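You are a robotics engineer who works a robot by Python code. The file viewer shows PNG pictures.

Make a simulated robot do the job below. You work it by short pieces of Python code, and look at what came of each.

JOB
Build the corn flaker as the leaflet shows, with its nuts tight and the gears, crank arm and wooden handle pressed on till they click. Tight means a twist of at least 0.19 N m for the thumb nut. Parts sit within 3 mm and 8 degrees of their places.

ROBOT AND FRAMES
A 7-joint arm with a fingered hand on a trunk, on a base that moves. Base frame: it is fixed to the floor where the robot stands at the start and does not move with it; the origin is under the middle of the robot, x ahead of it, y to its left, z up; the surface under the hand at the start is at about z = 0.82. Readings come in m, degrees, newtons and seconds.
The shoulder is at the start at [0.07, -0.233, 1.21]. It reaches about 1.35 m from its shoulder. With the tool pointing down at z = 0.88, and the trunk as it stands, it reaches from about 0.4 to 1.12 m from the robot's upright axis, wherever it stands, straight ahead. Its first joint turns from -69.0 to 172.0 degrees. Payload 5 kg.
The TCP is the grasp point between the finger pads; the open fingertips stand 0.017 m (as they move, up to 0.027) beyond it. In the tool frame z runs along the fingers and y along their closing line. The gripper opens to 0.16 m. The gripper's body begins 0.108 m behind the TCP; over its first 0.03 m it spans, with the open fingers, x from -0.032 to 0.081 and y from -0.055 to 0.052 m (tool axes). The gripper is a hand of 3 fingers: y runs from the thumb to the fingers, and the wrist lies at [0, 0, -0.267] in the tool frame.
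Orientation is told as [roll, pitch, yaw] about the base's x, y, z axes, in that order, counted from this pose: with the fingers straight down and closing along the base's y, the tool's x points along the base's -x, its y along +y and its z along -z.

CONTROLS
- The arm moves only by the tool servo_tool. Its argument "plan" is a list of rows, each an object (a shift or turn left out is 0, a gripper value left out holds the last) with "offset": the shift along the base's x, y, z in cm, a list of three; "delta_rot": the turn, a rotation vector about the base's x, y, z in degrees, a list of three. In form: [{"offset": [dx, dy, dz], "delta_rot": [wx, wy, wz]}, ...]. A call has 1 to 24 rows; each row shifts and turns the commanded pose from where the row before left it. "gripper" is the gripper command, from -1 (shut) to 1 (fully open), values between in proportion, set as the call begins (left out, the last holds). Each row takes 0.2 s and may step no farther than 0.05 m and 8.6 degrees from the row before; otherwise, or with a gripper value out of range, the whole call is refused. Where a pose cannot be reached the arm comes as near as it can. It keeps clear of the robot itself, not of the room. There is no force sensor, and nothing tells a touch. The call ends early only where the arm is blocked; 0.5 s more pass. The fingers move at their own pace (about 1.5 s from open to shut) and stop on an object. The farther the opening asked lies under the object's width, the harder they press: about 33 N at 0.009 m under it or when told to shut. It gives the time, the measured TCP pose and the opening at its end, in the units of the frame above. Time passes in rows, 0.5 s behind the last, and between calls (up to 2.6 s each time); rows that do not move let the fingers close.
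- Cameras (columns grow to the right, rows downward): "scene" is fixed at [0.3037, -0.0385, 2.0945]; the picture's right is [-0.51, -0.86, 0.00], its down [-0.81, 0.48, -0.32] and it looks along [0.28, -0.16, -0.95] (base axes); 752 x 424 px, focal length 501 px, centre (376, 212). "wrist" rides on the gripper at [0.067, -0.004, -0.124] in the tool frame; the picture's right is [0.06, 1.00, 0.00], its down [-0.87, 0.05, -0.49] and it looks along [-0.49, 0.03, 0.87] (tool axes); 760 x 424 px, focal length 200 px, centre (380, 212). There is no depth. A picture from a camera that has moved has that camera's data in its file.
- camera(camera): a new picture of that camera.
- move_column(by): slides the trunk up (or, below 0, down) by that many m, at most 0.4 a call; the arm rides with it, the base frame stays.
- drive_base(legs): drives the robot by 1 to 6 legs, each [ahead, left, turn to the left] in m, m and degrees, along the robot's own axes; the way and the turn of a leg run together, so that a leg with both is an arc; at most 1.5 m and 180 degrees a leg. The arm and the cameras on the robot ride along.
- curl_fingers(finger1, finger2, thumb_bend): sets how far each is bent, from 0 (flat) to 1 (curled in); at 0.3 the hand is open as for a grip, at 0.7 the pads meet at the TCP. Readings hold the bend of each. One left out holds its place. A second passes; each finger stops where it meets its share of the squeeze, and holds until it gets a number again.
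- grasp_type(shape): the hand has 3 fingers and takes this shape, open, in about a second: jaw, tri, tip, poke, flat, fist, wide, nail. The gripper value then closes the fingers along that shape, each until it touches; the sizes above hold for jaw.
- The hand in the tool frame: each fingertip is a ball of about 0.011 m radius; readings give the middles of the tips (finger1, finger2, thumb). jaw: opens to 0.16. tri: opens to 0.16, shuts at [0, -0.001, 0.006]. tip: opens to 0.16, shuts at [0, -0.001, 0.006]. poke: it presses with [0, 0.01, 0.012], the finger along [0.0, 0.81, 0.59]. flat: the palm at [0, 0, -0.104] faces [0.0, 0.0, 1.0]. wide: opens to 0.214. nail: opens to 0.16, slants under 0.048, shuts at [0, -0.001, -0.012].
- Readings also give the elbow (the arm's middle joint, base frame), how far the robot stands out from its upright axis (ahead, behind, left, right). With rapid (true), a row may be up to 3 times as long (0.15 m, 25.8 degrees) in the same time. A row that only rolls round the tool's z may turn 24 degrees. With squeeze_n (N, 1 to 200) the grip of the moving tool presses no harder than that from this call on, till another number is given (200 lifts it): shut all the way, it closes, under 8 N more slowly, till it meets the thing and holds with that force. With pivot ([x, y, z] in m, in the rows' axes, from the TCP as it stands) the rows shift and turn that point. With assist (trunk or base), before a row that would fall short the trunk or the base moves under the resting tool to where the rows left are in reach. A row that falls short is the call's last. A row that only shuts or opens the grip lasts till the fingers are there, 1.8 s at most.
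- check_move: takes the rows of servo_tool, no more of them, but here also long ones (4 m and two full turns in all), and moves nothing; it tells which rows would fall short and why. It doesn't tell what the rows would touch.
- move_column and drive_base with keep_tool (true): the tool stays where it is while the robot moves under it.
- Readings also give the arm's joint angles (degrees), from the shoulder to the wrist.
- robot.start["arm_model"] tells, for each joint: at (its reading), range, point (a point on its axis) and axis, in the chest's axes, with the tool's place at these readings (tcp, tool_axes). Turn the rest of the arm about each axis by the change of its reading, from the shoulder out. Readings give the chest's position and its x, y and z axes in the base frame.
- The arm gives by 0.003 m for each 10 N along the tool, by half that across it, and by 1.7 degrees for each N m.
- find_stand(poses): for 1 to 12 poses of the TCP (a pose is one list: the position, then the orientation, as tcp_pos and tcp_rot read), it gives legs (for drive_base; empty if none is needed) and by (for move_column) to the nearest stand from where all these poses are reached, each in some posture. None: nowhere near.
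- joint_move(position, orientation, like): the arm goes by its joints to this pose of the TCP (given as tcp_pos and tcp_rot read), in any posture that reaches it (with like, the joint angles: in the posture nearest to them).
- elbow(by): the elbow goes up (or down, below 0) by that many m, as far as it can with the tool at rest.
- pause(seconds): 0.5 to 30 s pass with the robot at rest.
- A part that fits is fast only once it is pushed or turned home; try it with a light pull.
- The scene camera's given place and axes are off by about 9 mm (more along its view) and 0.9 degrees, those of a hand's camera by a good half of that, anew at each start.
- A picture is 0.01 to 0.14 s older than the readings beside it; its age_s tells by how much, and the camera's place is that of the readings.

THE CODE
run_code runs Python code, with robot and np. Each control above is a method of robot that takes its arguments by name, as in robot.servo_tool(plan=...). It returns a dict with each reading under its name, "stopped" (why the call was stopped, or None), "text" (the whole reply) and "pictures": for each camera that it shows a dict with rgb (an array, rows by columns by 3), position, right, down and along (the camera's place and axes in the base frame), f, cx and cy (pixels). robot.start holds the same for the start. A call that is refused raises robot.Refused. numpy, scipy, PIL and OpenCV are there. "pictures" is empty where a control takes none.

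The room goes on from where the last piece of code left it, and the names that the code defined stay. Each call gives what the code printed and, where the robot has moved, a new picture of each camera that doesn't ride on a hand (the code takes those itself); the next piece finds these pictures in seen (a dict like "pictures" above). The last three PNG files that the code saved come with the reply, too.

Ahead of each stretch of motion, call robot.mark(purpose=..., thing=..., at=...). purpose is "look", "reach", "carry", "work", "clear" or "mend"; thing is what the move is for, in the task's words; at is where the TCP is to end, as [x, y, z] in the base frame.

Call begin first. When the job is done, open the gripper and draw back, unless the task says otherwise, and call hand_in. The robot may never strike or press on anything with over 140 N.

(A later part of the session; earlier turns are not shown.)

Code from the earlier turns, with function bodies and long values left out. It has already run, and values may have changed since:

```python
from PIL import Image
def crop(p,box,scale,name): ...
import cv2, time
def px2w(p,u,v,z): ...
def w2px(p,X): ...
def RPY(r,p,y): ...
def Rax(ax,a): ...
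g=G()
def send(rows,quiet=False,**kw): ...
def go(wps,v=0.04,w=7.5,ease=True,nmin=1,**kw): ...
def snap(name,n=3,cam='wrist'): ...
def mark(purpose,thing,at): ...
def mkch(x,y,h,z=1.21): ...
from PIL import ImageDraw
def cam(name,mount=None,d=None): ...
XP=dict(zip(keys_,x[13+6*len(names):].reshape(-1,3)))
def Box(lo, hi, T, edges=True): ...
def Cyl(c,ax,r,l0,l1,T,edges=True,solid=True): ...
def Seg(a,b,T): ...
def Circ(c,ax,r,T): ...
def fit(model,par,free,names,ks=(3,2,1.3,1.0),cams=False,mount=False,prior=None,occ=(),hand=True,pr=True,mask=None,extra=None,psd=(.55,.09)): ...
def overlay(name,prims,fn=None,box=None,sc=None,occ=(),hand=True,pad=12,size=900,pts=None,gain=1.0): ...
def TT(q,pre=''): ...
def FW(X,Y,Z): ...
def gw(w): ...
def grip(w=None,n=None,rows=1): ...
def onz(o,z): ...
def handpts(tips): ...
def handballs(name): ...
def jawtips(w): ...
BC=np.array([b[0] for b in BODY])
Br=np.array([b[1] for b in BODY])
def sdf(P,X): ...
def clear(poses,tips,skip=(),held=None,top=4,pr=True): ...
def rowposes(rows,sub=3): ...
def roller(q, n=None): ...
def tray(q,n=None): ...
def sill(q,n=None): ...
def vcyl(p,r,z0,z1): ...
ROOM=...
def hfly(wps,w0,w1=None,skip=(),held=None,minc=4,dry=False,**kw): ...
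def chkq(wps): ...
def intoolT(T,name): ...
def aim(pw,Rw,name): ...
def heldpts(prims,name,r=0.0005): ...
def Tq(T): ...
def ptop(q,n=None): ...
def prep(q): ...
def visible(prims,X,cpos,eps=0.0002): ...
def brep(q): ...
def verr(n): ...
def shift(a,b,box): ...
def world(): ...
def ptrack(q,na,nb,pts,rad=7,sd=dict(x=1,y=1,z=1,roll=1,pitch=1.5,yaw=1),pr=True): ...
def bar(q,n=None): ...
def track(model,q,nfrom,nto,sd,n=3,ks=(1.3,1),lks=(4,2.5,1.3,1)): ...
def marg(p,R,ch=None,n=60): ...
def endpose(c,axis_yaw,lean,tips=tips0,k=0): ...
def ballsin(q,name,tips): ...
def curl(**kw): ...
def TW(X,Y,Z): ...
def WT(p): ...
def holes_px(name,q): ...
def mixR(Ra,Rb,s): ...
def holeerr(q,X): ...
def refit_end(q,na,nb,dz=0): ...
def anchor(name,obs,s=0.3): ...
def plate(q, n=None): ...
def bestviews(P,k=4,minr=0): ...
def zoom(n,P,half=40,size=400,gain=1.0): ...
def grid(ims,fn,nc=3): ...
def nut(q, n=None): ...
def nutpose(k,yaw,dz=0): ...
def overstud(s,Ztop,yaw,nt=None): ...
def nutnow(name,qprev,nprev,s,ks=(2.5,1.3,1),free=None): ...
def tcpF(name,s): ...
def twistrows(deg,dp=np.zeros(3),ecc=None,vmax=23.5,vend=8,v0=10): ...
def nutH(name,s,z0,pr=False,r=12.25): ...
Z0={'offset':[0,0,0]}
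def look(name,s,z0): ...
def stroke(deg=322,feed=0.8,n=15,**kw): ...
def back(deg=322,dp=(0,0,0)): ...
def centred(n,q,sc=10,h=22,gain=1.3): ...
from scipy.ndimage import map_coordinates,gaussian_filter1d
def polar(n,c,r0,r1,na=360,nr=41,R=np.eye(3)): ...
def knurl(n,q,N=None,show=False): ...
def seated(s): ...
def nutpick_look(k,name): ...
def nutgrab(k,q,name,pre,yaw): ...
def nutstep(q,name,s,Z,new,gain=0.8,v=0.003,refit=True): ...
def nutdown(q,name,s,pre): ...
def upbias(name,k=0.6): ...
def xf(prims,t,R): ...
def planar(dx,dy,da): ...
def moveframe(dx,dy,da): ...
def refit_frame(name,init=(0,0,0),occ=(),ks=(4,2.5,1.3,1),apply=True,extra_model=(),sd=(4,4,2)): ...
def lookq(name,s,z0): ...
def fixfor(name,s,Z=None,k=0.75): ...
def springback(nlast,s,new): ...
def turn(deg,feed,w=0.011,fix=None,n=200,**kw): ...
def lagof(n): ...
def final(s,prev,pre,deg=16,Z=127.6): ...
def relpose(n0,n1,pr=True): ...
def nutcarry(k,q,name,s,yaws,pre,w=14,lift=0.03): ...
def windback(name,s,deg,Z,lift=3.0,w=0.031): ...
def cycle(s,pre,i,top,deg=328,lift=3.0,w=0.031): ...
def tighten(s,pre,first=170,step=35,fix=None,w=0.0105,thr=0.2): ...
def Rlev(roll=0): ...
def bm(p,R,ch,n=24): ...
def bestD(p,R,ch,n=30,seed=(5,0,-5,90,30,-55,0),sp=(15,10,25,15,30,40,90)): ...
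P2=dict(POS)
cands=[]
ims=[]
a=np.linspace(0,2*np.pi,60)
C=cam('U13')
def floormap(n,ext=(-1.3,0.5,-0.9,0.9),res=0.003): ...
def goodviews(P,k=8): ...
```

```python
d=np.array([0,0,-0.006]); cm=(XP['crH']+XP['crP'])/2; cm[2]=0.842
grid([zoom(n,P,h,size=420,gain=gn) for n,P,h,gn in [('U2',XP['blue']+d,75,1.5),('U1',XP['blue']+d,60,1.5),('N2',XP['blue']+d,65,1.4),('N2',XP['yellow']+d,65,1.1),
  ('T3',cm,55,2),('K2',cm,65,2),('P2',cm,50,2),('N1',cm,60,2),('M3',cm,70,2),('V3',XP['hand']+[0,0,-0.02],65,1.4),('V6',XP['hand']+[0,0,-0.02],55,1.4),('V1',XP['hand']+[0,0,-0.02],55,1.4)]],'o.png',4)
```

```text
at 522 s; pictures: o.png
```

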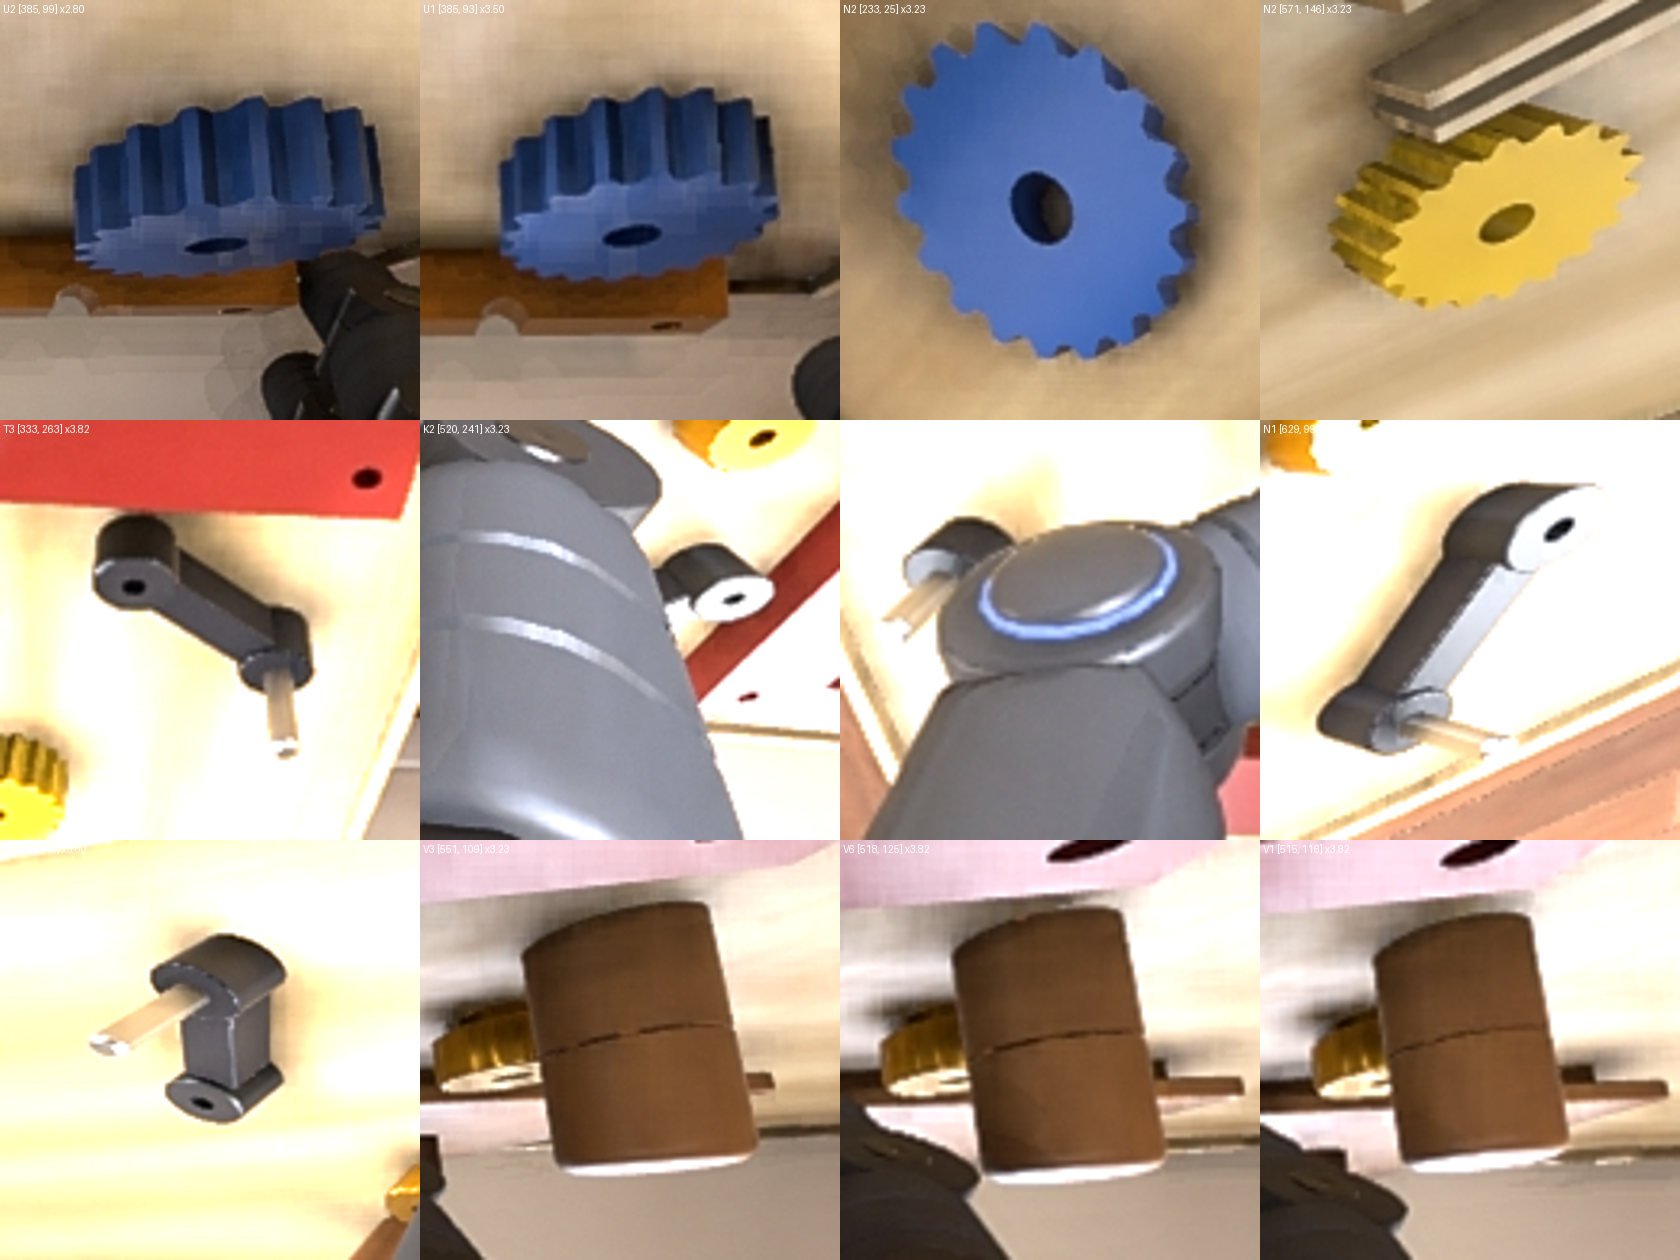

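```python
def gear(q,n=None):  # origin: middle of the top (outer) face; a tooth points along +x
    T=TT(q); P=[Cyl([0,0,0],2,q['rr'],-q['H'],0,T,False),Circ([0,0,0],2,q['rh'],T)]
    for k in range(20):
        c,s=np.cos(np.radians(18*k)),np.sin(np.radians(18*k)); f=lambda r,t,z=0:[r*c-t*s,r*s+t*c,z]
        P+=[Seg(f(q['rr'],-q['wr']),f(q['ro'],-q['wo']),T),Seg(f(q['rr'],q['wr']),f(q['ro'],q['wo']),T),Seg(f(q['ro'],-q['wo']),f(q['ro'],q['wo']),T)]
    return P
def toothphase(n,c,R=np.eye(3),r0=23.0,r1=24.6):
    im=polar(n,c,r0,r1,nr=5,R=R).mean(0); ins=polar(n,c,15,19,nr=5,R=R).mean(0)
    s=-np.linalg.norm(im-ins,axis=1); s=s-gaussian_filter1d(s,9,mode='wrap'); F=(s*np.exp(1j*20*np.radians(np.arange(360)))).sum()
    return np.degrees(np.angle(F))/20%18,abs(F)/180
GQ={}
for k,ns in (('blue',['N2','N4','N1','U5','B2','U3','U1']),('yellow',['Q2','Q1','C2','C3','P2','O2','N2'])):
    p=XP[k]*1000; ph=[toothphase(n,XP[k]) for n in ns[:3]]; print(k,np.round(ph,1).tolist())
    q=dict(x=p[0],y=p[1],z=p[2],yaw=ph[2][0],rr=21.8,ro=25.2,wr=2.2,wo=0.9,H=14,rh=4.8)
    q=fit(lambda q,n:gear(q)[:2],q,dict(x=2,y=2,z=2,rh=1),ns,ks=(4,2.5,1.5,1),cams=True,psd=(0.4,0.08),pr=False)
    q['yaw']=toothphase(ns[2],TT(q)[0])[0]
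    q=fit(gear,q,dict(x=1,y=1,z=1,yaw=2,rr=1,ro=1,wr=.5,wo=.5,rh=1),ns,ks=(1.5,1.2,1),cams=True,psd=(0.4,0.08)); GQ[k]=q
grid([overlay(n,gear(GQ[k]),size=500,gain=1.2) for k,n in [('blue','N2'),('blue','U3'),('blue','U5'),('yellow','Q2'),('yellow','C2'),('yellow','O2')]],'o.png',3)
```

```text
blue [[15.5, 5.3], [16.5, 3.6], [17.0, 6.7]]
x=794.71(0.25) y=-430.44(0.16) z=842.28(0.31) yaw=14.78(0.15) rr=21.96(0.64) ro=23.93(0.08) wr=2.26(0.39) wo=1.01(0.11) rh=5.08(0.03)
N2:n460/0.43 N4:n544/0.44 N1:n656/0.57 U5:n634/0.64 B2:n277/0.36 U3:n529/0.51 U1:n748/0.46
   N2 [ 0.37 -0.28 -0.19  0.    0.01 -0.01]
   N4 [-0.49 -0.24 -0.12 -0.    0.02 -0.04]
   N1 [ 0.47  0.26  0.14  0.01 -0.03  0.03]
   U5 [-0.43  0.43 -0.3  -0.    0.01  0.02]
   B2 [ 0.01  0.3  -0.14  0.01  0.01  0.01]
   U3 [-0.12 -0.38 -0.07 -0.01 -0.02  0.02]
   U1 [ 0.2  -0.08  0.67  0.02 -0.02  0.  ]
yellow [[5.5, 28.5], [6.4, 27.4], [0.1, 33.9]]
x=554.57(0.18) y=-499.22(0.19) z=842.96(0.24) yaw=13.62(0.14) rr=21.92(0.67) ro=23.85(0.06) wr=2.26(0.38) wo=1.14(0.11) rh=5.04(0.03)
Q2:n468/0.52 Q1:n504/0.49 C2:n537/0.58 C3:n587/0.44 P2:n680/0.44 O2:n639/0.56 N2:n659/0.47
   Q2 [-0.39  0.27  0.11 -0.    0.01  0.03]
   Q1 [-0.03  0.13  0.01 -0.01  0.   -0.  ]
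   C2 [ 0.27 -0.36  0.16 -0.01 -0.01 -0.01]
   C3 [-0.45  0.05 -0.32  0.02  0.03 -0.03]
   P2 [ 0.6  -0.26 -0.13 -0.01 -0.02 -0.  ]
   O2 [-0.11  0.1   0.22  0.01  0.    0.01]
   N2 [ 0.11  0.09 -0.04  0.01  0.01  0.  ]
at 522 s; pictures: o.png
```

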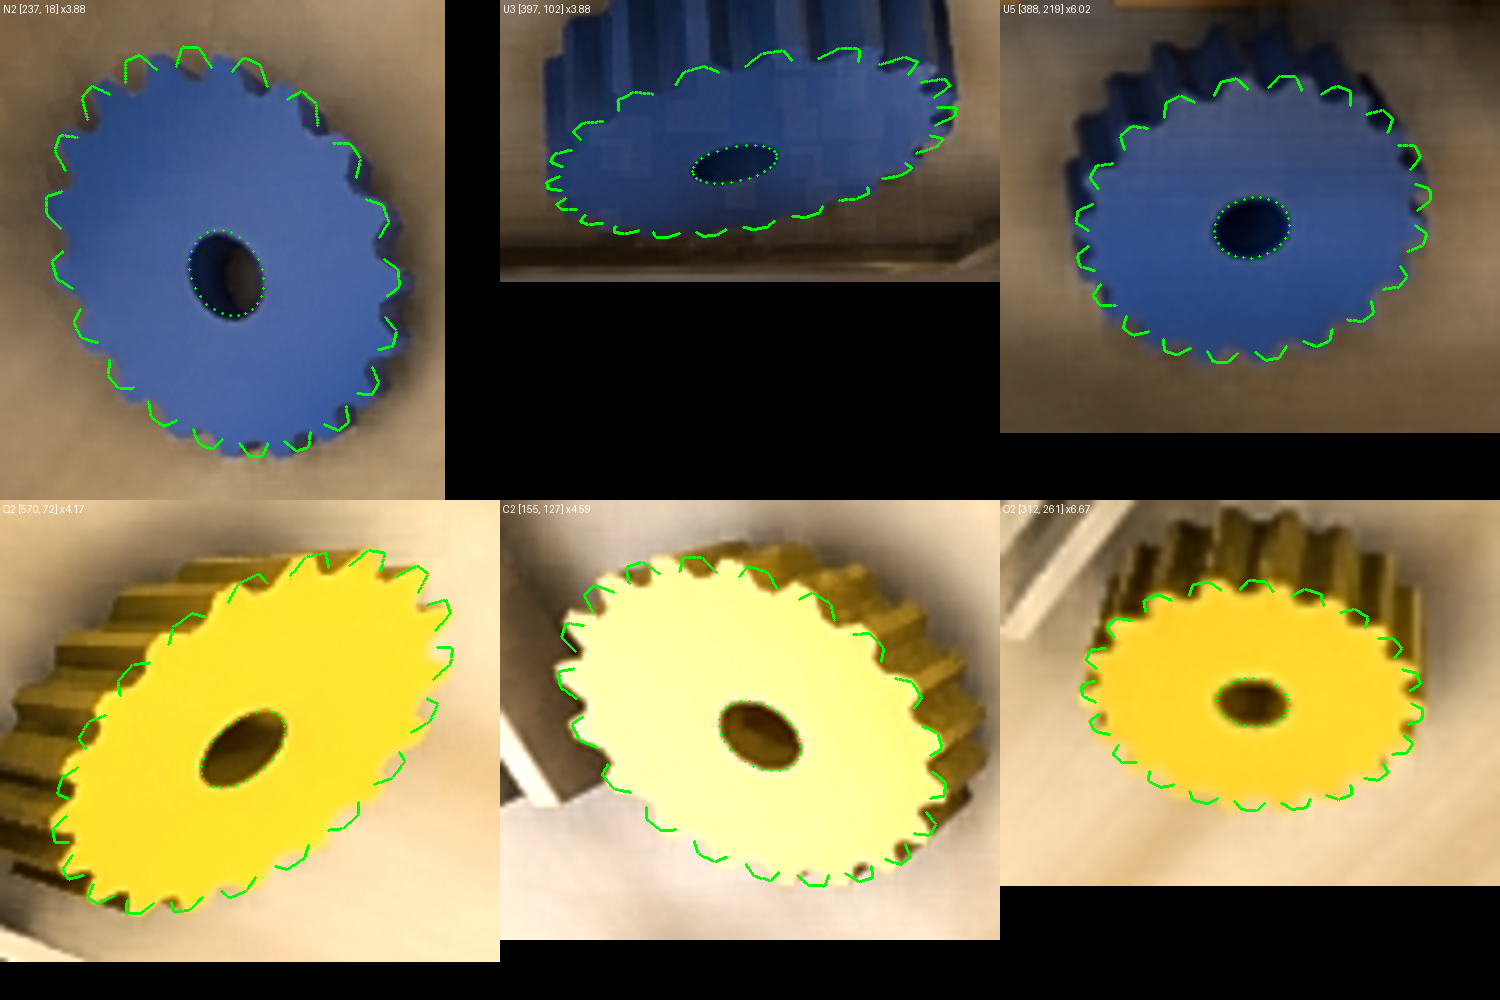

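```python
def toothspec(n,c,R=np.eye(3),r0=22.0,r1=23.6):
    im=polar(n,c,r0,r1,nr=5,R=R).mean(0); ins=polar(n,c,15,19,nr=5,R=R).mean(0)
    s=-np.linalg.norm(im-ins,axis=1); s=s-gaussian_filter1d(s,10,mode='wrap')
    return lambda N:(s*np.exp(1j*N*np.radians(np.arange(360)))).sum()/180
for k,n in [('blue','N2'),('blue','N1'),('yellow','C2'),('yellow','P2')]:
    F=toothspec(n,TT(GQ[k])[0]); print(k,n,[(N,round(abs(F(N)),1)) for N in range(16,23)])
grid([Image.fromarray(np.clip(polar(n,TT(GQ[k])[0],18,27,nr=37)*1.2,0,255).astype(np.uint8)).resize((1440,148),Image.BICUBIC) for k,n in [('blue','N2'),('blue','N1'),('yellow','C2'),('yellow','P2')]],'o.png',1)
```

```text
blue N2 [(16, np.float64(0.6)), (17, np.float64(8.1)), (18, np.float64(35.4)), (19, np.float64(8.8)), (20, np.float64(2.5)), (21, np.float64(1.6)), (22, np.float64(0.6))]
blue N1 [(16, np.float64(1.9)), (17, np.float64(1.3)), (18, np.float64(28.9)), (19, np.float64(2.4)), (20, np.float64(1.7)), (21, np.float64(0.8)), (22, np.float64(1.0))]
yellow C2 [(16, np.float64(26.5)), (17, np.float64(20.2)), (18, np.float64(101.4)), (19, np.float64(20.9)), (20, np.float64(16.6)), (21, np.float64(8.1)), (22, np.float64(3.4))]
yellow P2 [(16, np.float64(2.7)), (17, np.float64(10.6)), (18, np.float64(44.8)), (19, np.float64(5.0)), (20, np.float64(3.1)), (21, np.float64(1.4)), (22, np.float64(1.3))]
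at 522 s; pictures: o.png
```

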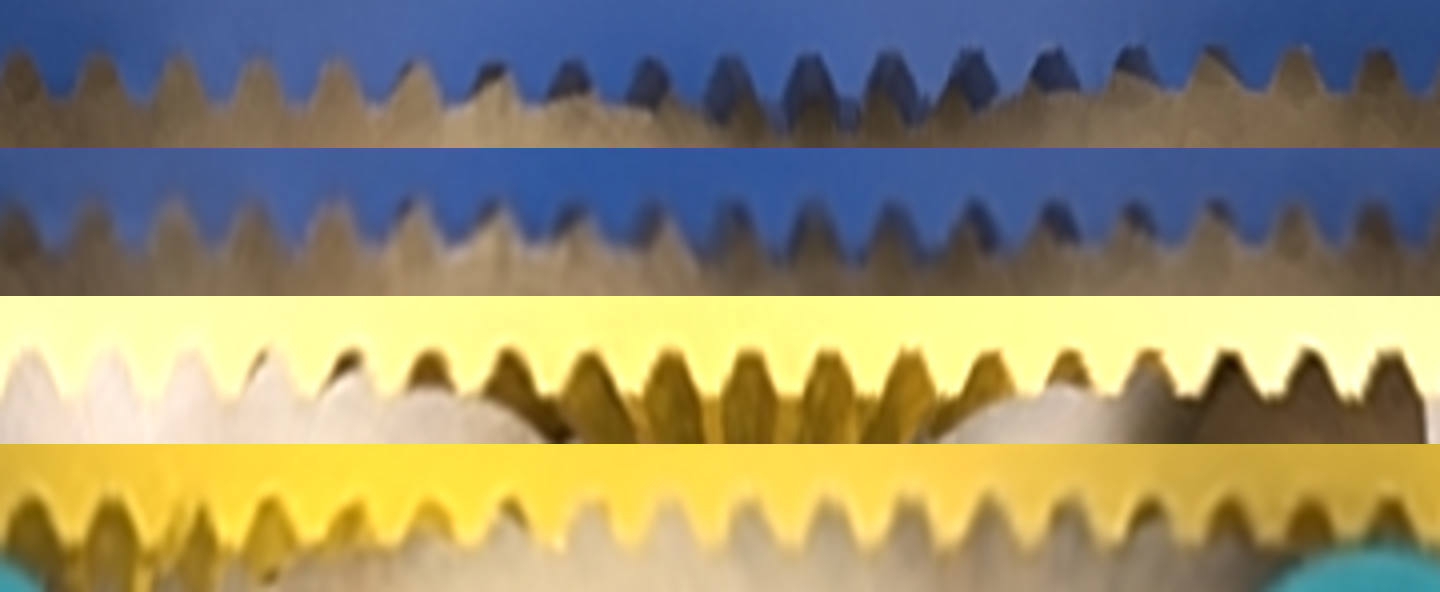

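```python
def gear(q,n=None):  # origin: middle of the top (outer) face; a tooth points along +x
    T=TT(q); P=[Cyl([0,0,0],2,q['rr'],-q['H'],0,T,False),Circ([0,0,0],2,q['rh'],T)]
    for k in range(18):
        c,s=np.cos(np.radians(20*k)),np.sin(np.radians(20*k)); f=lambda r,t,z=0:[r*c-t*s,r*s+t*c,z]
        P+=[Seg(f(q['rr'],-q['wr']),f(q['ro'],-q['wo']),T),Seg(f(q['rr'],q['wr']),f(q['ro'],q['wo']),T),Seg(f(q['ro'],-q['wo']),f(q['ro'],q['wo']),T)]
    return P
def gearsolid(q): return [Cyl([0,0,0],2,q['ro'],-q['H'],0,TT(q))]
def toothphase(n,c,R=np.eye(3)):
    F=toothspec(n,c,R)(18); return np.degrees(np.angle(F))/18%20,abs(F)
for k,ns in (('blue',['N2','N4','N1','U5','B2','U3','U1']),('yellow',['Q2','Q1','C2','C3','P2','O2','N2'])):
    q=dict(GQ[k]); q.update(yaw=toothphase(ns[2],TT(q)[0])[0],rr=21.2,ro=24.2,wr=2.9,wo=0.9)
    q=fit(gear,q,dict(x=1,y=1,z=1,yaw=2,ro=.5,wr=.5,wo=.5,rh=1),ns,ks=(1.5,1.2,1),cams=True,psd=(0.4,0.08)); q['H']=q['z']-829.4; GQ[k]=q
def crank(q,n=None):  # origin: middle of the hub's top face; +x toward the pin
    T=TT(q); L=q['L']
    return [Cyl([0,0,0],2,q['r1'],-q['H'],0,T),Circ([0,0,0],2,q['rh'],T),Box([q['r1']*0.8,-q['w']/2,-q['a1']],[L-q['r2']*0.75,q['w']/2,-q['a0']],T),Cyl([L,0,0],2,q['r2'],-q['H'],0,T),Cyl([L,0,0],2,q['rp'],0,q['hp'],T)]
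p=XP['crH']*1000; dd=XP['crP']-XP['crH']
qk=dict(x=p[0],y=p[1],z=p[2],yaw=np.degrees(np.arctan2(dd[1],dd[0])),L=56.6,r1=11.5,r2=9.5,rh=3.1,H=14.2,w=13,a0=2,a1=12.5,rp=3.2,hp=21.5)
nsK=['T3','T4','T5','T2','N1','M3','M1','Q4']
qk=fit(crank,qk,dict(x=1.5,y=1.5,z=1,yaw=2,L=1.5,r1=1,r2=1,rh=.5,H=1,w=2,a0=1.5,a1=1.5,rp=.5,hp=2),nsK,ks=(3,2,1.3,1),cams=True,psd=(0.4,0.08))
def handle(q,n=None): return [Cyl([0,0,0],2,q['r'],-q['H'],-0.6,TT(q))]
p=XP['hand']*1000
qh_=fit(handle,dict(x=p[0],y=p[1],z=p[2],yaw=0,r=10.6,H=39.6),dict(x=1.5,y=1.5,z=1.5,r=1,H=2),['V3','V6','V1','V5','Q1','Q2','O1','K3'],ks=(4,2.5,1.3,1),cams=True,psd=(0.4,0.08))
grid([overlay(n,gear(GQ[k]),size=420,gain=1.2) for k,n in [('blue','N2'),('yellow','C2')]]+[overlay(n,crank(qk),size=420,gain=1.6) for n in ('T3','N1','M3')]+[overlay(n,handle(qh_),size=420,gain=1.3) for n in ('V3','V5','Q1')],'o.png',4)
```

```text
x=794.64(0.24) y=-430.46(0.16) z=842.43(0.30) yaw=13.16(0.07) ro=24.02(0.07) wr=2.94(0.06) wo=1.03(0.05) rh=5.08(0.03)
N2:n784/0.15 N4:n784/0.20 N1:n784/0.21 U5:n784/0.07 B2:n338/0.21 U3:n692/0.20 U1:n755/0.22
   N2 [ 0.24 -0.33  0.12 -0.01 -0.   -0.02]
   N4 [-0.66 -0.31  0.32 -0.01 -0.01 -0.03]
   N1 [ 0.4   0.27  0.27  0.01 -0.04  0.02]
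   U5 [-0.28  0.57 -0.38 -0.01  0.02  0.03]
   B2 [-0.63  0.34 -0.88  0.04  0.04 -0.01]
   U3 [ 0.32 -0.41 -0.19 -0.01  0.02 -0.01]
   U1 [ 0.62 -0.12  0.72  0.02  0.04 -0.01]
x=554.47(0.17) y=-499.20(0.18) z=842.99(0.23) yaw=17.01(0.06) ro=24.00(0.04) wr=2.88(0.05) wo=1.03(0.05) rh=5.04(0.03)
Q2:n784/0.21 Q1:n784/0.19 C2:n784/0.07 C3:n784/0.08 P2:n784/0.07 O2:n784/0.23 N2:n782/0.11
   Q2 [-0.42  0.32  0.18  0.03 -0.01  0.05]
   Q1 [-0.03  0.06  0.15  0.04  0.    0.01]
   C2 [ 0.24 -0.34  0.15 -0.   -0.    0.  ]
   C3 [-0.29  0.18 -0.59  0.04  0.06 -0.02]
   P2 [ 0.5  -0.31 -0.17 -0.01 -0.02 -0.01]
   O2 [-0.19  0.03  0.21  0.03  0.01  0.01]
   N2 [ 0.2   0.07  0.06 -0.01  0.02  0.01]
x=482.04(0.19) y=-605.25(0.24) z=843.01(0.21) yaw=123.90(0.08) L=55.02(0.09) r1=10.68(0.05) r2=10.65(0.05) rh=2.85(0.12) H=13.38(0.08) w=12.75(0.11) a0=1.80(0.07) a1=13.45(0.10) rp=3.94(0.04) hp=19.50(0.10)
T3:n265/0.26 T4:n230/0.23 T5:n127/0.22 T2:n269/0.21 N1:n246/0.17 M3:n261/0.21 M1:n263/0.20 Q4:n264/0.24
   T3 [-0.76  0.37  0.38  0.03  0.    0.07]
   T4 [-0.2  -0.29 -0.25 -0.02  0.01  0.02]
   T5 [-0.5  -0.08 -0.14 -0.01  0.02  0.04]
   T2 [ 0.24  0.03  0.17  0.02  0.   -0.03]
   N1 [ 0.01 -0.08 -0.02  0.02  0.02  0.04]
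   M3 [ 0.65  0.02 -0.08  0.02  0.01  0.1 ]
   M1 [ 0.61 -0.07  0.15 -0.02  0.    0.1 ]
   Q4 [-0.    0.08 -0.1   0.03 -0.03 -0.02]
x=576.06(0.20) y=-641.31(0.16) z=869.44(0.20) r=10.89(0.02) H=40.55(0.10)
V3:n62/0.22 V6:n60/0.22 V1:n68/0.22 V5:n64/0.14 Q1:n64/0.16 Q2:n57/0.19 O1:n64/0.09 K3:n67/0.10
   V3 [ 0.38 -0.36  0.57  0.04 -0.02 -0.04]
   V6 [ 0.12 -0.55  0.28  0.02 -0.01 -0.02]
   V1 [-0.21  0.25 -0.63 -0.03  0.02  0.03]
   V5 [ 0.22 -0.34 -0.48 -0.04  0.01 -0.03]
   Q1 [ 0.2   0.37  0.37  0.    0.04 -0.01]
   Q2 [-0.31  0.73  0.18  0.    0.02 -0.02]
   O1 [-0.16 -0.18 -0.19 -0.01 -0.   -0.01]
   K3 [-0.23  0.13 -0.1   0.02 -0.   -0.05]
at 522 s; pictures: o.png
```

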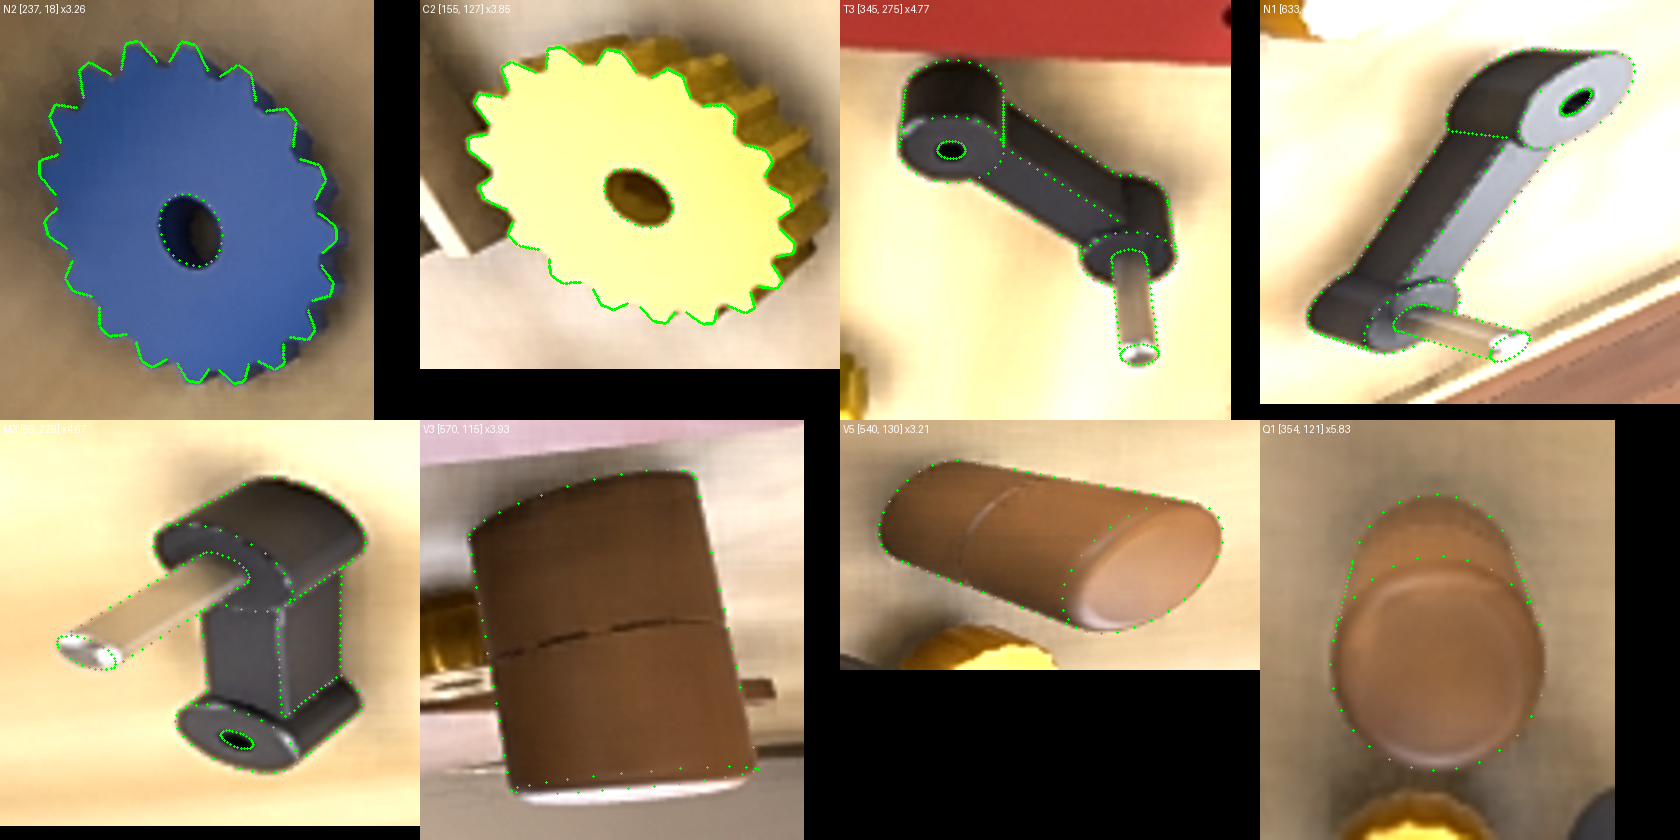

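```python
ROOM['blue']=gearsolid(GQ['blue']); ROOM['yellow']=gearsolid(GQ['yellow']); ROOM['crank']=crank(qk); ROOM['handle']=handle(qh_); QK=dict(qk); QH=dict(qh_)
tW=np.array([0.27144,0.96246,0])
P2['top']=(FW(0,0,165),RPY(0,0,-34)); P2['top+']=(FW(0,0,215),RPY(0,0,-34)); P2['hop']=(np.array([0.668,-0.795,0.89]),RPY(0,0,20));P2['hop+']=(np.array([0.668,-0.795,0.94]),RPY(0,0,20))
for x,y,h in [(-0.15,0,-15),(-0.16,0.02,-12),(-0.17,0.0,-8),(-0.19,0.0,-10),(-0.19,0.0,0),(-0.18,-0.03,-10),(-0.17,0.03,-15)]:
    ch=mkch(x,y,h,1.54); o={k:bestD(p,R,ch,n=70) for k,(p,R) in P2.items()}
    er=lambda k: np.hypot(*(o[k][2][:2]-[x,y])) if o[k][1] is not None else 0
    print((x,y,h),' '.join('%s %3.0f'%(k,v[0]) for k,v in o.items()),'elbow r %.2f %.2f'%(er('gYpre'),er('hpre')))
for k,v in o.items(): print(k,None if v[1] is None else v[1].round(0),None if v[1] is None else v[2].round(2))
GC=np.array([0,0.0005,0])
def gearpose(k,yaw,lean=0,dz=0):
    R=Rax(tW,-lean)@RPY(0,0,yaw); c=TT(GQ[k])[0].copy(); c[2]=0.8294+0.0110+abs(np.sin(np.radians(lean)))*0.015+dz
    return c-R@(GC+[0,0,0.0061]),R
for lean in (0,2,3):
    print(lean,gearpose('blue',-15.75,lean)[1][:,2].round(3)); clear([gearpose('blue',-15.75,lean,dz) for dz in (0,0.01,0.02,0.04)],jawtips(0.066),skip=('blue','trayfloor','table'))
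print([(y,)+tuple(clear([gearpose('yellow',y,0,dz) for dz in (0,0.01,0.03)],jawtips(0.066),skip=('yellow','trayfloor','table'),pr=False)[0][:2]) for y in range(-180,1,15)])
print(BC.round(3).tolist(),Br)
```

```text
(-0.15, 0, -15) gB  11 gYpre  14 hpre  11 h  11 pB  27 pY  12 pC  10 pH  14 hop  30 top   9 pY+   8 pH+  11 top+   4 hop+  26 elbow r 0.24 0.19
(-0.16, 0.02, -12) gB  13 gYpre  16 hpre  13 h  13 pB  29 pY  12 pC  11 pH  15 hop  25 top   8 pY+   9 pH+  12 top+   4 hop+  28 elbow r 0.25 0.19
(-0.17, 0.0, -8) gB  13 gYpre  15 hpre  12 h  14 pB  32 pY  11 pC  10 pH  14 hop  30 top   8 pY+   8 pH+  11 top+   3 hop+  28 elbow r 0.25 0.20
(-0.19, 0.0, -10) gB  12 gYpre  14 hpre  12 h  12 pB  28 pY  13 pC  11 pH  15 hop  20 top  11 pY+   9 pH+  12 top+   6 hop+  28 elbow r 0.27 0.22
(-0.19, 0.0, 0) gB  15 gYpre  16 hpre  13 h  15 pB  36 pY  11 pC  10 pH  13 hop  30 top   7 pY+   8 pH+  10 top+   2 hop+  27 elbow r 0.26 0.21
(-0.18, -0.03, -10) gB  10 gYpre  11 hpre   8 h  11 pB  29 pY  12 pC  10 pH  14 hop  30 top  10 pY+   8 pH+  11 top+   5 hop+  28 elbow r 0.24 0.19
(-0.17, 0.03, -15) gB  12 gYpre  15 hpre  13 h  14 pB  25 pY  13 pC  12 pH  17 hop  -1 top  11 pY+  10 pH+  14 top+   6 hop+  21 elbow r 0.25 0.21
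gB [ 23. -11. -54.  54.  70.  -7.  17.] [ 0.09 -0.14  1.05]
gYpre [ 13.  -8. -48.  67.  67.  -2.   9.] [ 0.01 -0.14  1.01]
hpre [ 10. -10. -51.  62.  71.   3. 104.] [-0.02 -0.12  1.01]
h [ 15.  -9. -52.  57.  70.  -1. 108.] [ 0.03 -0.14  1.02]
pB [ 53.   2.  -7.  27. -28. -75. -59.] [ 0.29 -0.35  1.24]
pY [  24.    3.    7.   78.   -0. -102.  -96.] [ 0.08 -0.3   1.04]
pC [  21.    5.   16.   81.   -2. -103. -104.] [ 0.04 -0.33  1.03]
pH [ 38.  10.  24.  54. -67. -98. -47.] [ 0.16 -0.41  1.13]
hop None None
top [  45.  -12.  -12.   58.    1. -104.  -55.] [ 0.27 -0.19  1.18]
pY+ [  24.    3.    6.   81.    1. -105.  -97.] [ 0.08 -0.31  1.05]
pH+ [  33.    8.   13.   68.   -1. -101. -104.] [ 0.13 -0.38  1.1 ]
top+ [  46.  -13.  -12.   61.    0. -109.  -54.] [ 0.28 -0.19  1.19]
hop+ [  59.   17.   10.   23.    1.  -84. -146.] [ 0.25 -0.5   1.3 ]
0 [ 0.  0. -1.]
clear: [(np.float64(3.1), 'sill', np.int64(0), [0, 22, -139]), (np.float64(16.7), 'rim', np.int64(0), [-15, 48, -3]), (np.float64(48.7), 'wall', np.int64(0), [0, 22, -139]), (np.float64(52.7), 'frame', np.int64(0), [15, 56, -16])]
2 [ 0.034 -0.009 -0.999]
clear: [(np.float64(8.1), 'sill', np.int64(0), [0, -22, -139]), (np.float64(16.8), 'rim', np.int64(0), [15, 48, -3]), (np.float64(52.4), 'frame', np.int64(0), [15, 56, -16]), (np.float64(53.8), 'wall', np.int64(0), [0, -22, -139])]
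3 [ 0.05  -0.014 -0.999]
clear: [(np.float64(10.6), 'sill', np.int64(0), [-24, -44, -113]), (np.float64(16.8), 'rim', np.int64(0), [15, 48, -3]), (np.float64(52.2), 'frame', np.int64(0), [15, 56, -16]), (np.float64(56.3), 'wall', np.int64(0), [0, -22, -139])]
[(-180, np.float64(-5.2), 'stands'), (-165, np.float64(-9.5), 'stands'), (-150, np.float64(-9.5), 'stands'), (-135, np.float64(-9.5), 'stands'), (-120, np.float64(-9.5), 'stands'), (-105, np.float64(-9.5), 'stands'), (-90, np.float64(-9.5), 'stands'), (-75, np.float64(-9.5), 'stands'), (-60, np.float64(-1.1), 'stands'), (-45, np.float64(8.5), 'stands'), (-30, np.float64(17.0), 'stands'), (-15, np.float64(21.3), 'stands'), (0, np.float64(9.5), 'stands')]
[[0.0, -0.022, -0.139], [0.0, 0.0, -0.139], [0.0, 0.022, -0.139], [0.0, 0.0, -0.17], [0.0, 0.0, -0.2], [0.0, 0.0, -0.235], [0.0, 0.0, -0.267], [0.05, -0.012, -0.12], [0.05, -0.012, -0.14], [0.05, 0.006, -0.12], [0.05, 0.006, -0.14], [0.072, -0.012, -0.12], [0.072, -0.012, -0.14], [0.072, 0.006, -0.12], [0.072, 0.006, -0.14], [-0.024, -0.044, -0.113], [-0.024, -0.022, -0.113], [-0.024, 0.0, -0.113], [-0.024, 0.022, -0.113], [-0.024, 0.044, -0.113], [0.024, -0.044, -0.113], [0.024, -0.022, -0.113], [0.024, 0.0, -0.113], [0.024, 0.022, -0.113], [0.024, 0.044, -0.113]] [0.035 0.035 0.035 0.042 0.042 0.042 0.05  0.012 0.012 0.012 0.012 0.012
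 0.012 0.012 0.012 0.009 0.009 0.009 0.009 0.009 0.009 0.009 0.009 0.009
 0.009]
at 522 s; pictures: none, as the robot has not moved
```

```python
pg,Rg=gearpose('blue',-15.75,2)
mark('reach','blue gear',pg)
up=g.p+np.array([-0.004,0.001,0.04])
hov=pg+np.array([-0.004,0.001,0.05])
wps=[(up,g.R),(np.array([0.765,-0.39,1.01]),RPY(0,0,-22)),(hov+np.array([-0.008,0.002,0.04]),Rg),(hov,Rg)]
hfly(wps,0.029,skip=('nBL','plate'),rad=[0.015,0.07,0.02,0],minc=2,vend=0.009,w=8)
snap('G1'); qg=fit(gear,GQ['blue'],dict(x=2,y=2,z=0.1,yaw=1),['G1'],ks=(3,2,1.3,1)); print(intoolT(TT(qg),'G1')[0]*1000,verr('G1'))
overlay('G1',gear(qg),'o.png',pad=90,size=800,gain=1.3)
```

```text
clear: [(np.float64(4.5), 'sill', np.int64(0), [-15, 41, -15]), (np.float64(13.6), 'frame', np.int64(1), [15, 25, 6]), (np.float64(19.9), 'RB', np.int64(0), [0, -26, 5]), (np.float64(21.8), 'UB', np.int64(0), [0, -26, 5])]
t 524.9 stop None tcp [0.7882, -0.4295, 0.8995] [-0.1, -1.7, -16.0] w 0.0288 | err mm [-2.1  0.4  2.5] deg [-0.01  0.32 -0.25] | q [92.0, 47.4, -123.7, 89.0, -56.9, 0.0, 57.8]
x=794.72(0.10) y=-431.14(0.10) z=842.43(0.10) yaw=13.18(0.27)
G1:n673/0.19
[-4.56574463  0.34951639 58.15026984] (array([-1.54, -0.85,  3.4 ]), array([ 0.06,  0.26, -0.24]))
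at 525 s; pictures: scene, o.png
```

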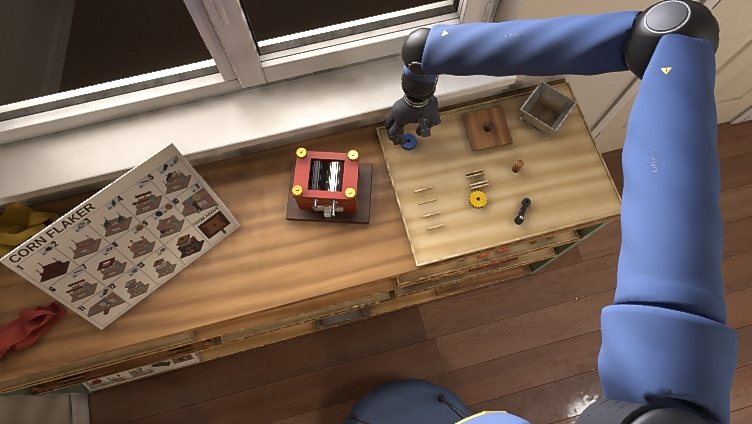

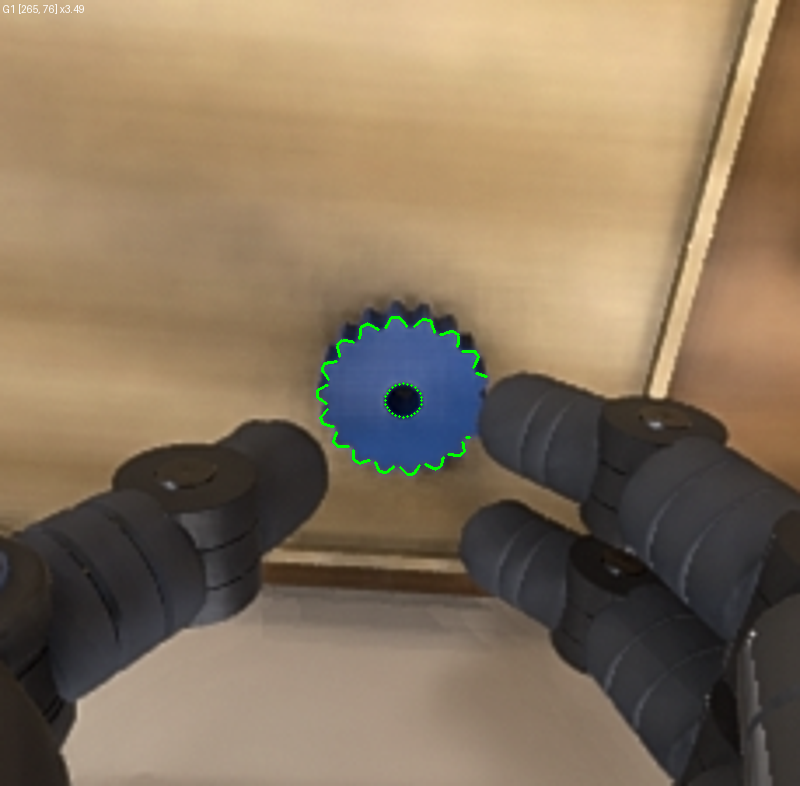

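```python
GQ['blue']=qg; pg,Rg=gearpose('blue',-15.75,2)
pc,Rc=aim(pg+np.array([0,0,0.0006]),Rg,'G1')
mid=pc+np.array([-0.001,0,0.025])
hfly([(mid,Rc),(pc,Rc)],0.066,skip=('blue','trayfloor','table'),v=0.011,vstart=0.005,vend=0.004,acc=0.003,gripper=gw(0.066),rad=0.01)
snap('G2'); print(g.pics['G2']['tips']*1000)
qg2=fit(gear,qg,dict(x=2,y=2,z=2,yaw=1),['G2'],ks=(3,2,1.3,1)); print(intoolT(TT(qg2),'G2')[0]*1000,verr('G2'),ballsin(qg2,'G2',g.pics['G2']['tips']))
overlay('G2',gear(qg2),'o.png',pad=60,size=800,gain=1.3)
```

```text
clear: [(np.float64(6.3), 'sill', np.int64(20), [0, -22, -139]), (np.float64(15.6), 'rim', np.int64(20), [15, 48, -3]), (np.float64(52.1), 'wall', np.int64(20), [0, -22, -139]), (np.float64(52.5), 'frame', np.int64(20), [15, 56, -16])]
t 526.7 stop None tcp [0.795, -0.429, 0.847] [0.1, -2.1, -16.0] w 0.0654 | err mm [-1.1  2.7  2.8] deg [ 0.13  0.14 -0.49] | q [88.2, 45.3, -124.6, 84.9, -52.9, -0.3, 56.6]
[[ 15.1  43.5   6.2]
 [-14.9  42.5   6. ]
 [ -0.1 -44.4   5. ]]
x=794.35(0.23) y=-430.55(0.08) z=843.00(0.37) yaw=13.02(0.18)
G2:n772/0.14
[ 0.30966951 -1.11226819  5.01738913] (array([-2.35,  1.06,  3.81]), array([ 0.13,  0.17, -0.5 ])) [[8.8, 46.2, -1.6], [34.5, 30.7, -0.4], [-20.6, -38.1, -0.0]]
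at 527 s; pictures: scene, o.png
```

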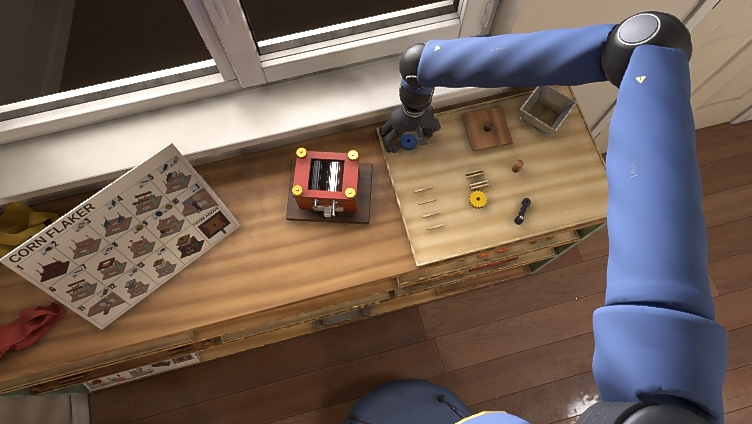

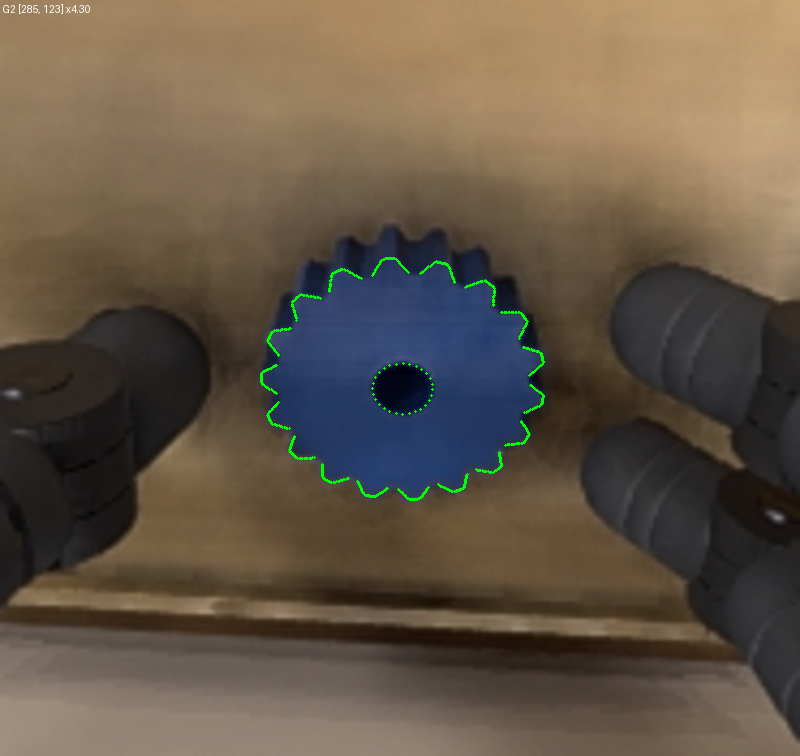

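```python
go([(g.p+g.R@np.array([0.0002,-0.0012,0.0014]),None)],v=0.002,quiet=True)
grip(None,n=22); snap('G3')
GSD=dict(x=1.5,y=1.5,z=1.5,yaw=3,roll=1,pitch=1)
qg3=fit(gear,dict(qg2,roll=0,pitch=0),GSD,['G3'],ks=(3,2,1.3,1)); print(intoolT(TT(qg3),'G3')[0]*1000,verr('G3'),ballsin(qg3,'G3',g.pics['G3']['tips']))
overlay('G3',gear(qg3),'o.png',pad=40,size=800,gain=1.3)
```

```text
t 527.8 stop None tcp [0.7939, -0.4311, 0.8468] [0.2, -1.9, -16.2] w 0.0538 | err mm [-1.8  1.7  4. ] deg [ 0.28  0.3  -0.68] | q [88.1, 45.3, -124.5, 84.6, -52.9, 0.0, 56.4]
tips [[15.0, 40.5, 6.2], [-15.2, 36.6, 5.8], [-0.2, -38.6, 5.7]] [0.55, 0.57, 0.57]
x=793.68(0.28) y=-431.48(0.08) z=842.79(0.45) yaw=13.24(0.25) roll=0.42(0.50) pitch=0.12(0.46)
G3:n749/0.18
[ 1.02362486 -0.46914112  4.24859056] (array([-1.71,  0.71,  4.26]), array([ 0.32,  0.23, -0.61])) [[8.0, 42.5, -2.5], [32.4, 24.3, -0.9], [-17.6, -33.9, -1.4]]
at 528 s; pictures: scene, o.png
```

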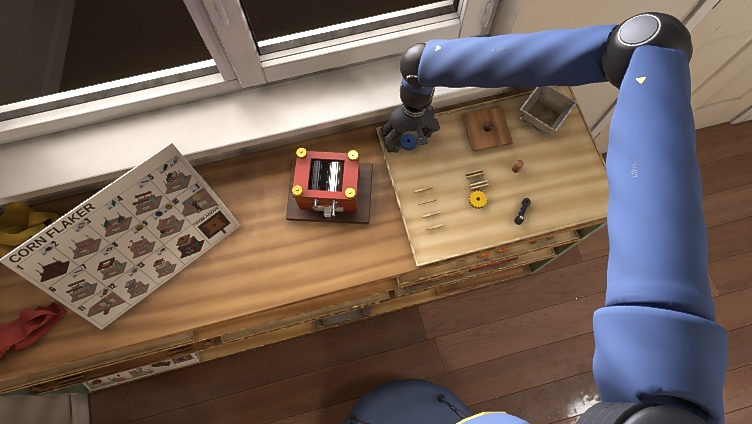

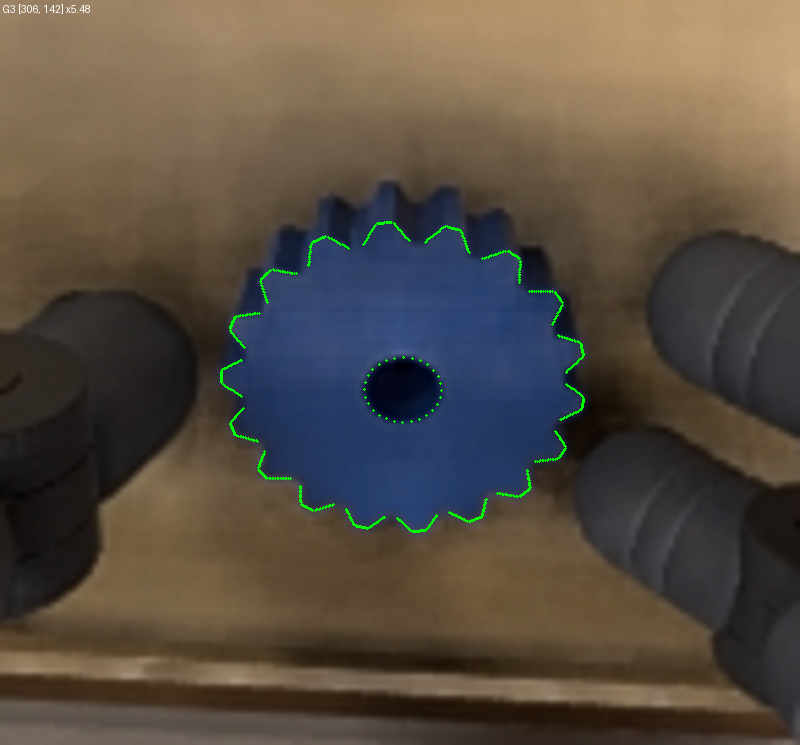

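```python
r=robot.camera(camera='wrist'); print(r['text'])
crop(r['pictures']['wrist'],(290,130,480,290),4.5,'o.png')
```

```text
taken
at 528 s; pictures: o.png
```

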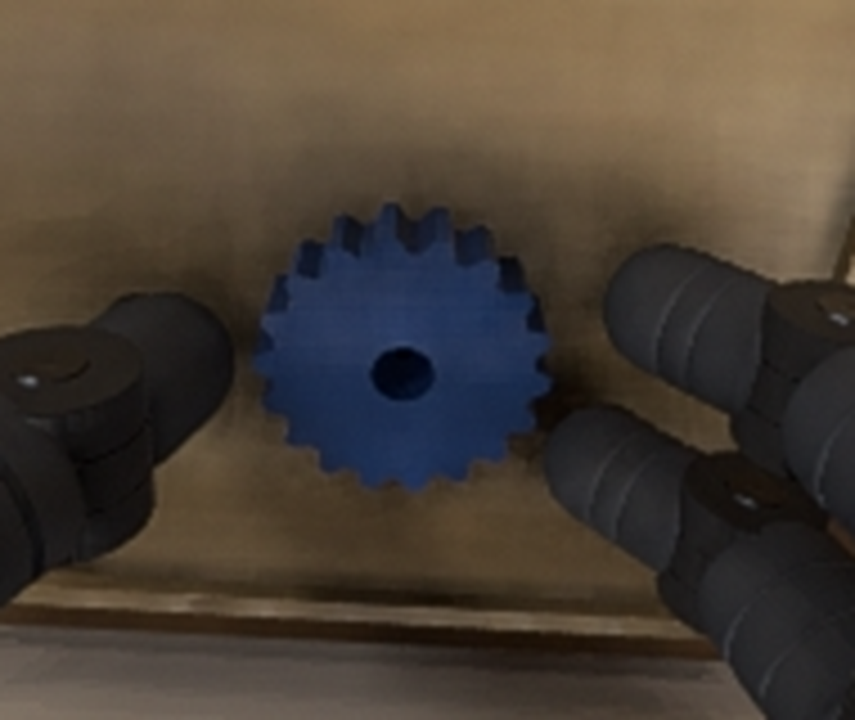

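```python
r=send([{'offset':[0,0,0.08]},Z0,Z0,Z0],gripper=-1.0,squeeze_n=22); print(r['fingertips'],r['bend'])
snap('G3')
qg3=fit(gear,dict(qg2,roll=0,pitch=0),GSD,['G3'],ks=(3,2,1.3,1)); print(intoolT(TT(qg3),'G3')[0]*1000,verr('G3'),ballsin(qg3,'G3',g.pics['G3']['tips']))
overlay('G3',gear(qg3),'o.png',pad=40,size=800,gain=1.3)
```

```text
t 529.1 stop None tcp [0.7936, -0.4312, 0.8469] [0.3, -2.0, -16.1] w 0.0405 | err mm [-2.1  1.6  3.3] deg [ 0.35  0.18 -0.58] | q [88.1, 45.4, -124.5, 84.8, -52.8, -0.2, 56.5]
[[0.0146, 0.03, 0.0055], [-0.0152, 0.0295, 0.0054], [-0.0005, -0.0321, 0.0046]] [0.6, 0.6, 0.6]
x=793.52(0.33) y=-430.23(0.10) z=843.19(0.55) yaw=13.10(0.27) roll=0.10(0.55) pitch=0.46(0.53)
G3:n543/0.16
[1.28755632 0.7269533  3.94233169] (array([-1.92,  0.59,  3.56]), array([ 0.36,  0.13, -0.56])) [[2.7, 32.0, -1.9], [28.5, 17.1, -0.5], [-14.4, -29.5, -0.8]]
at 529 s; pictures: scene, o.png
```

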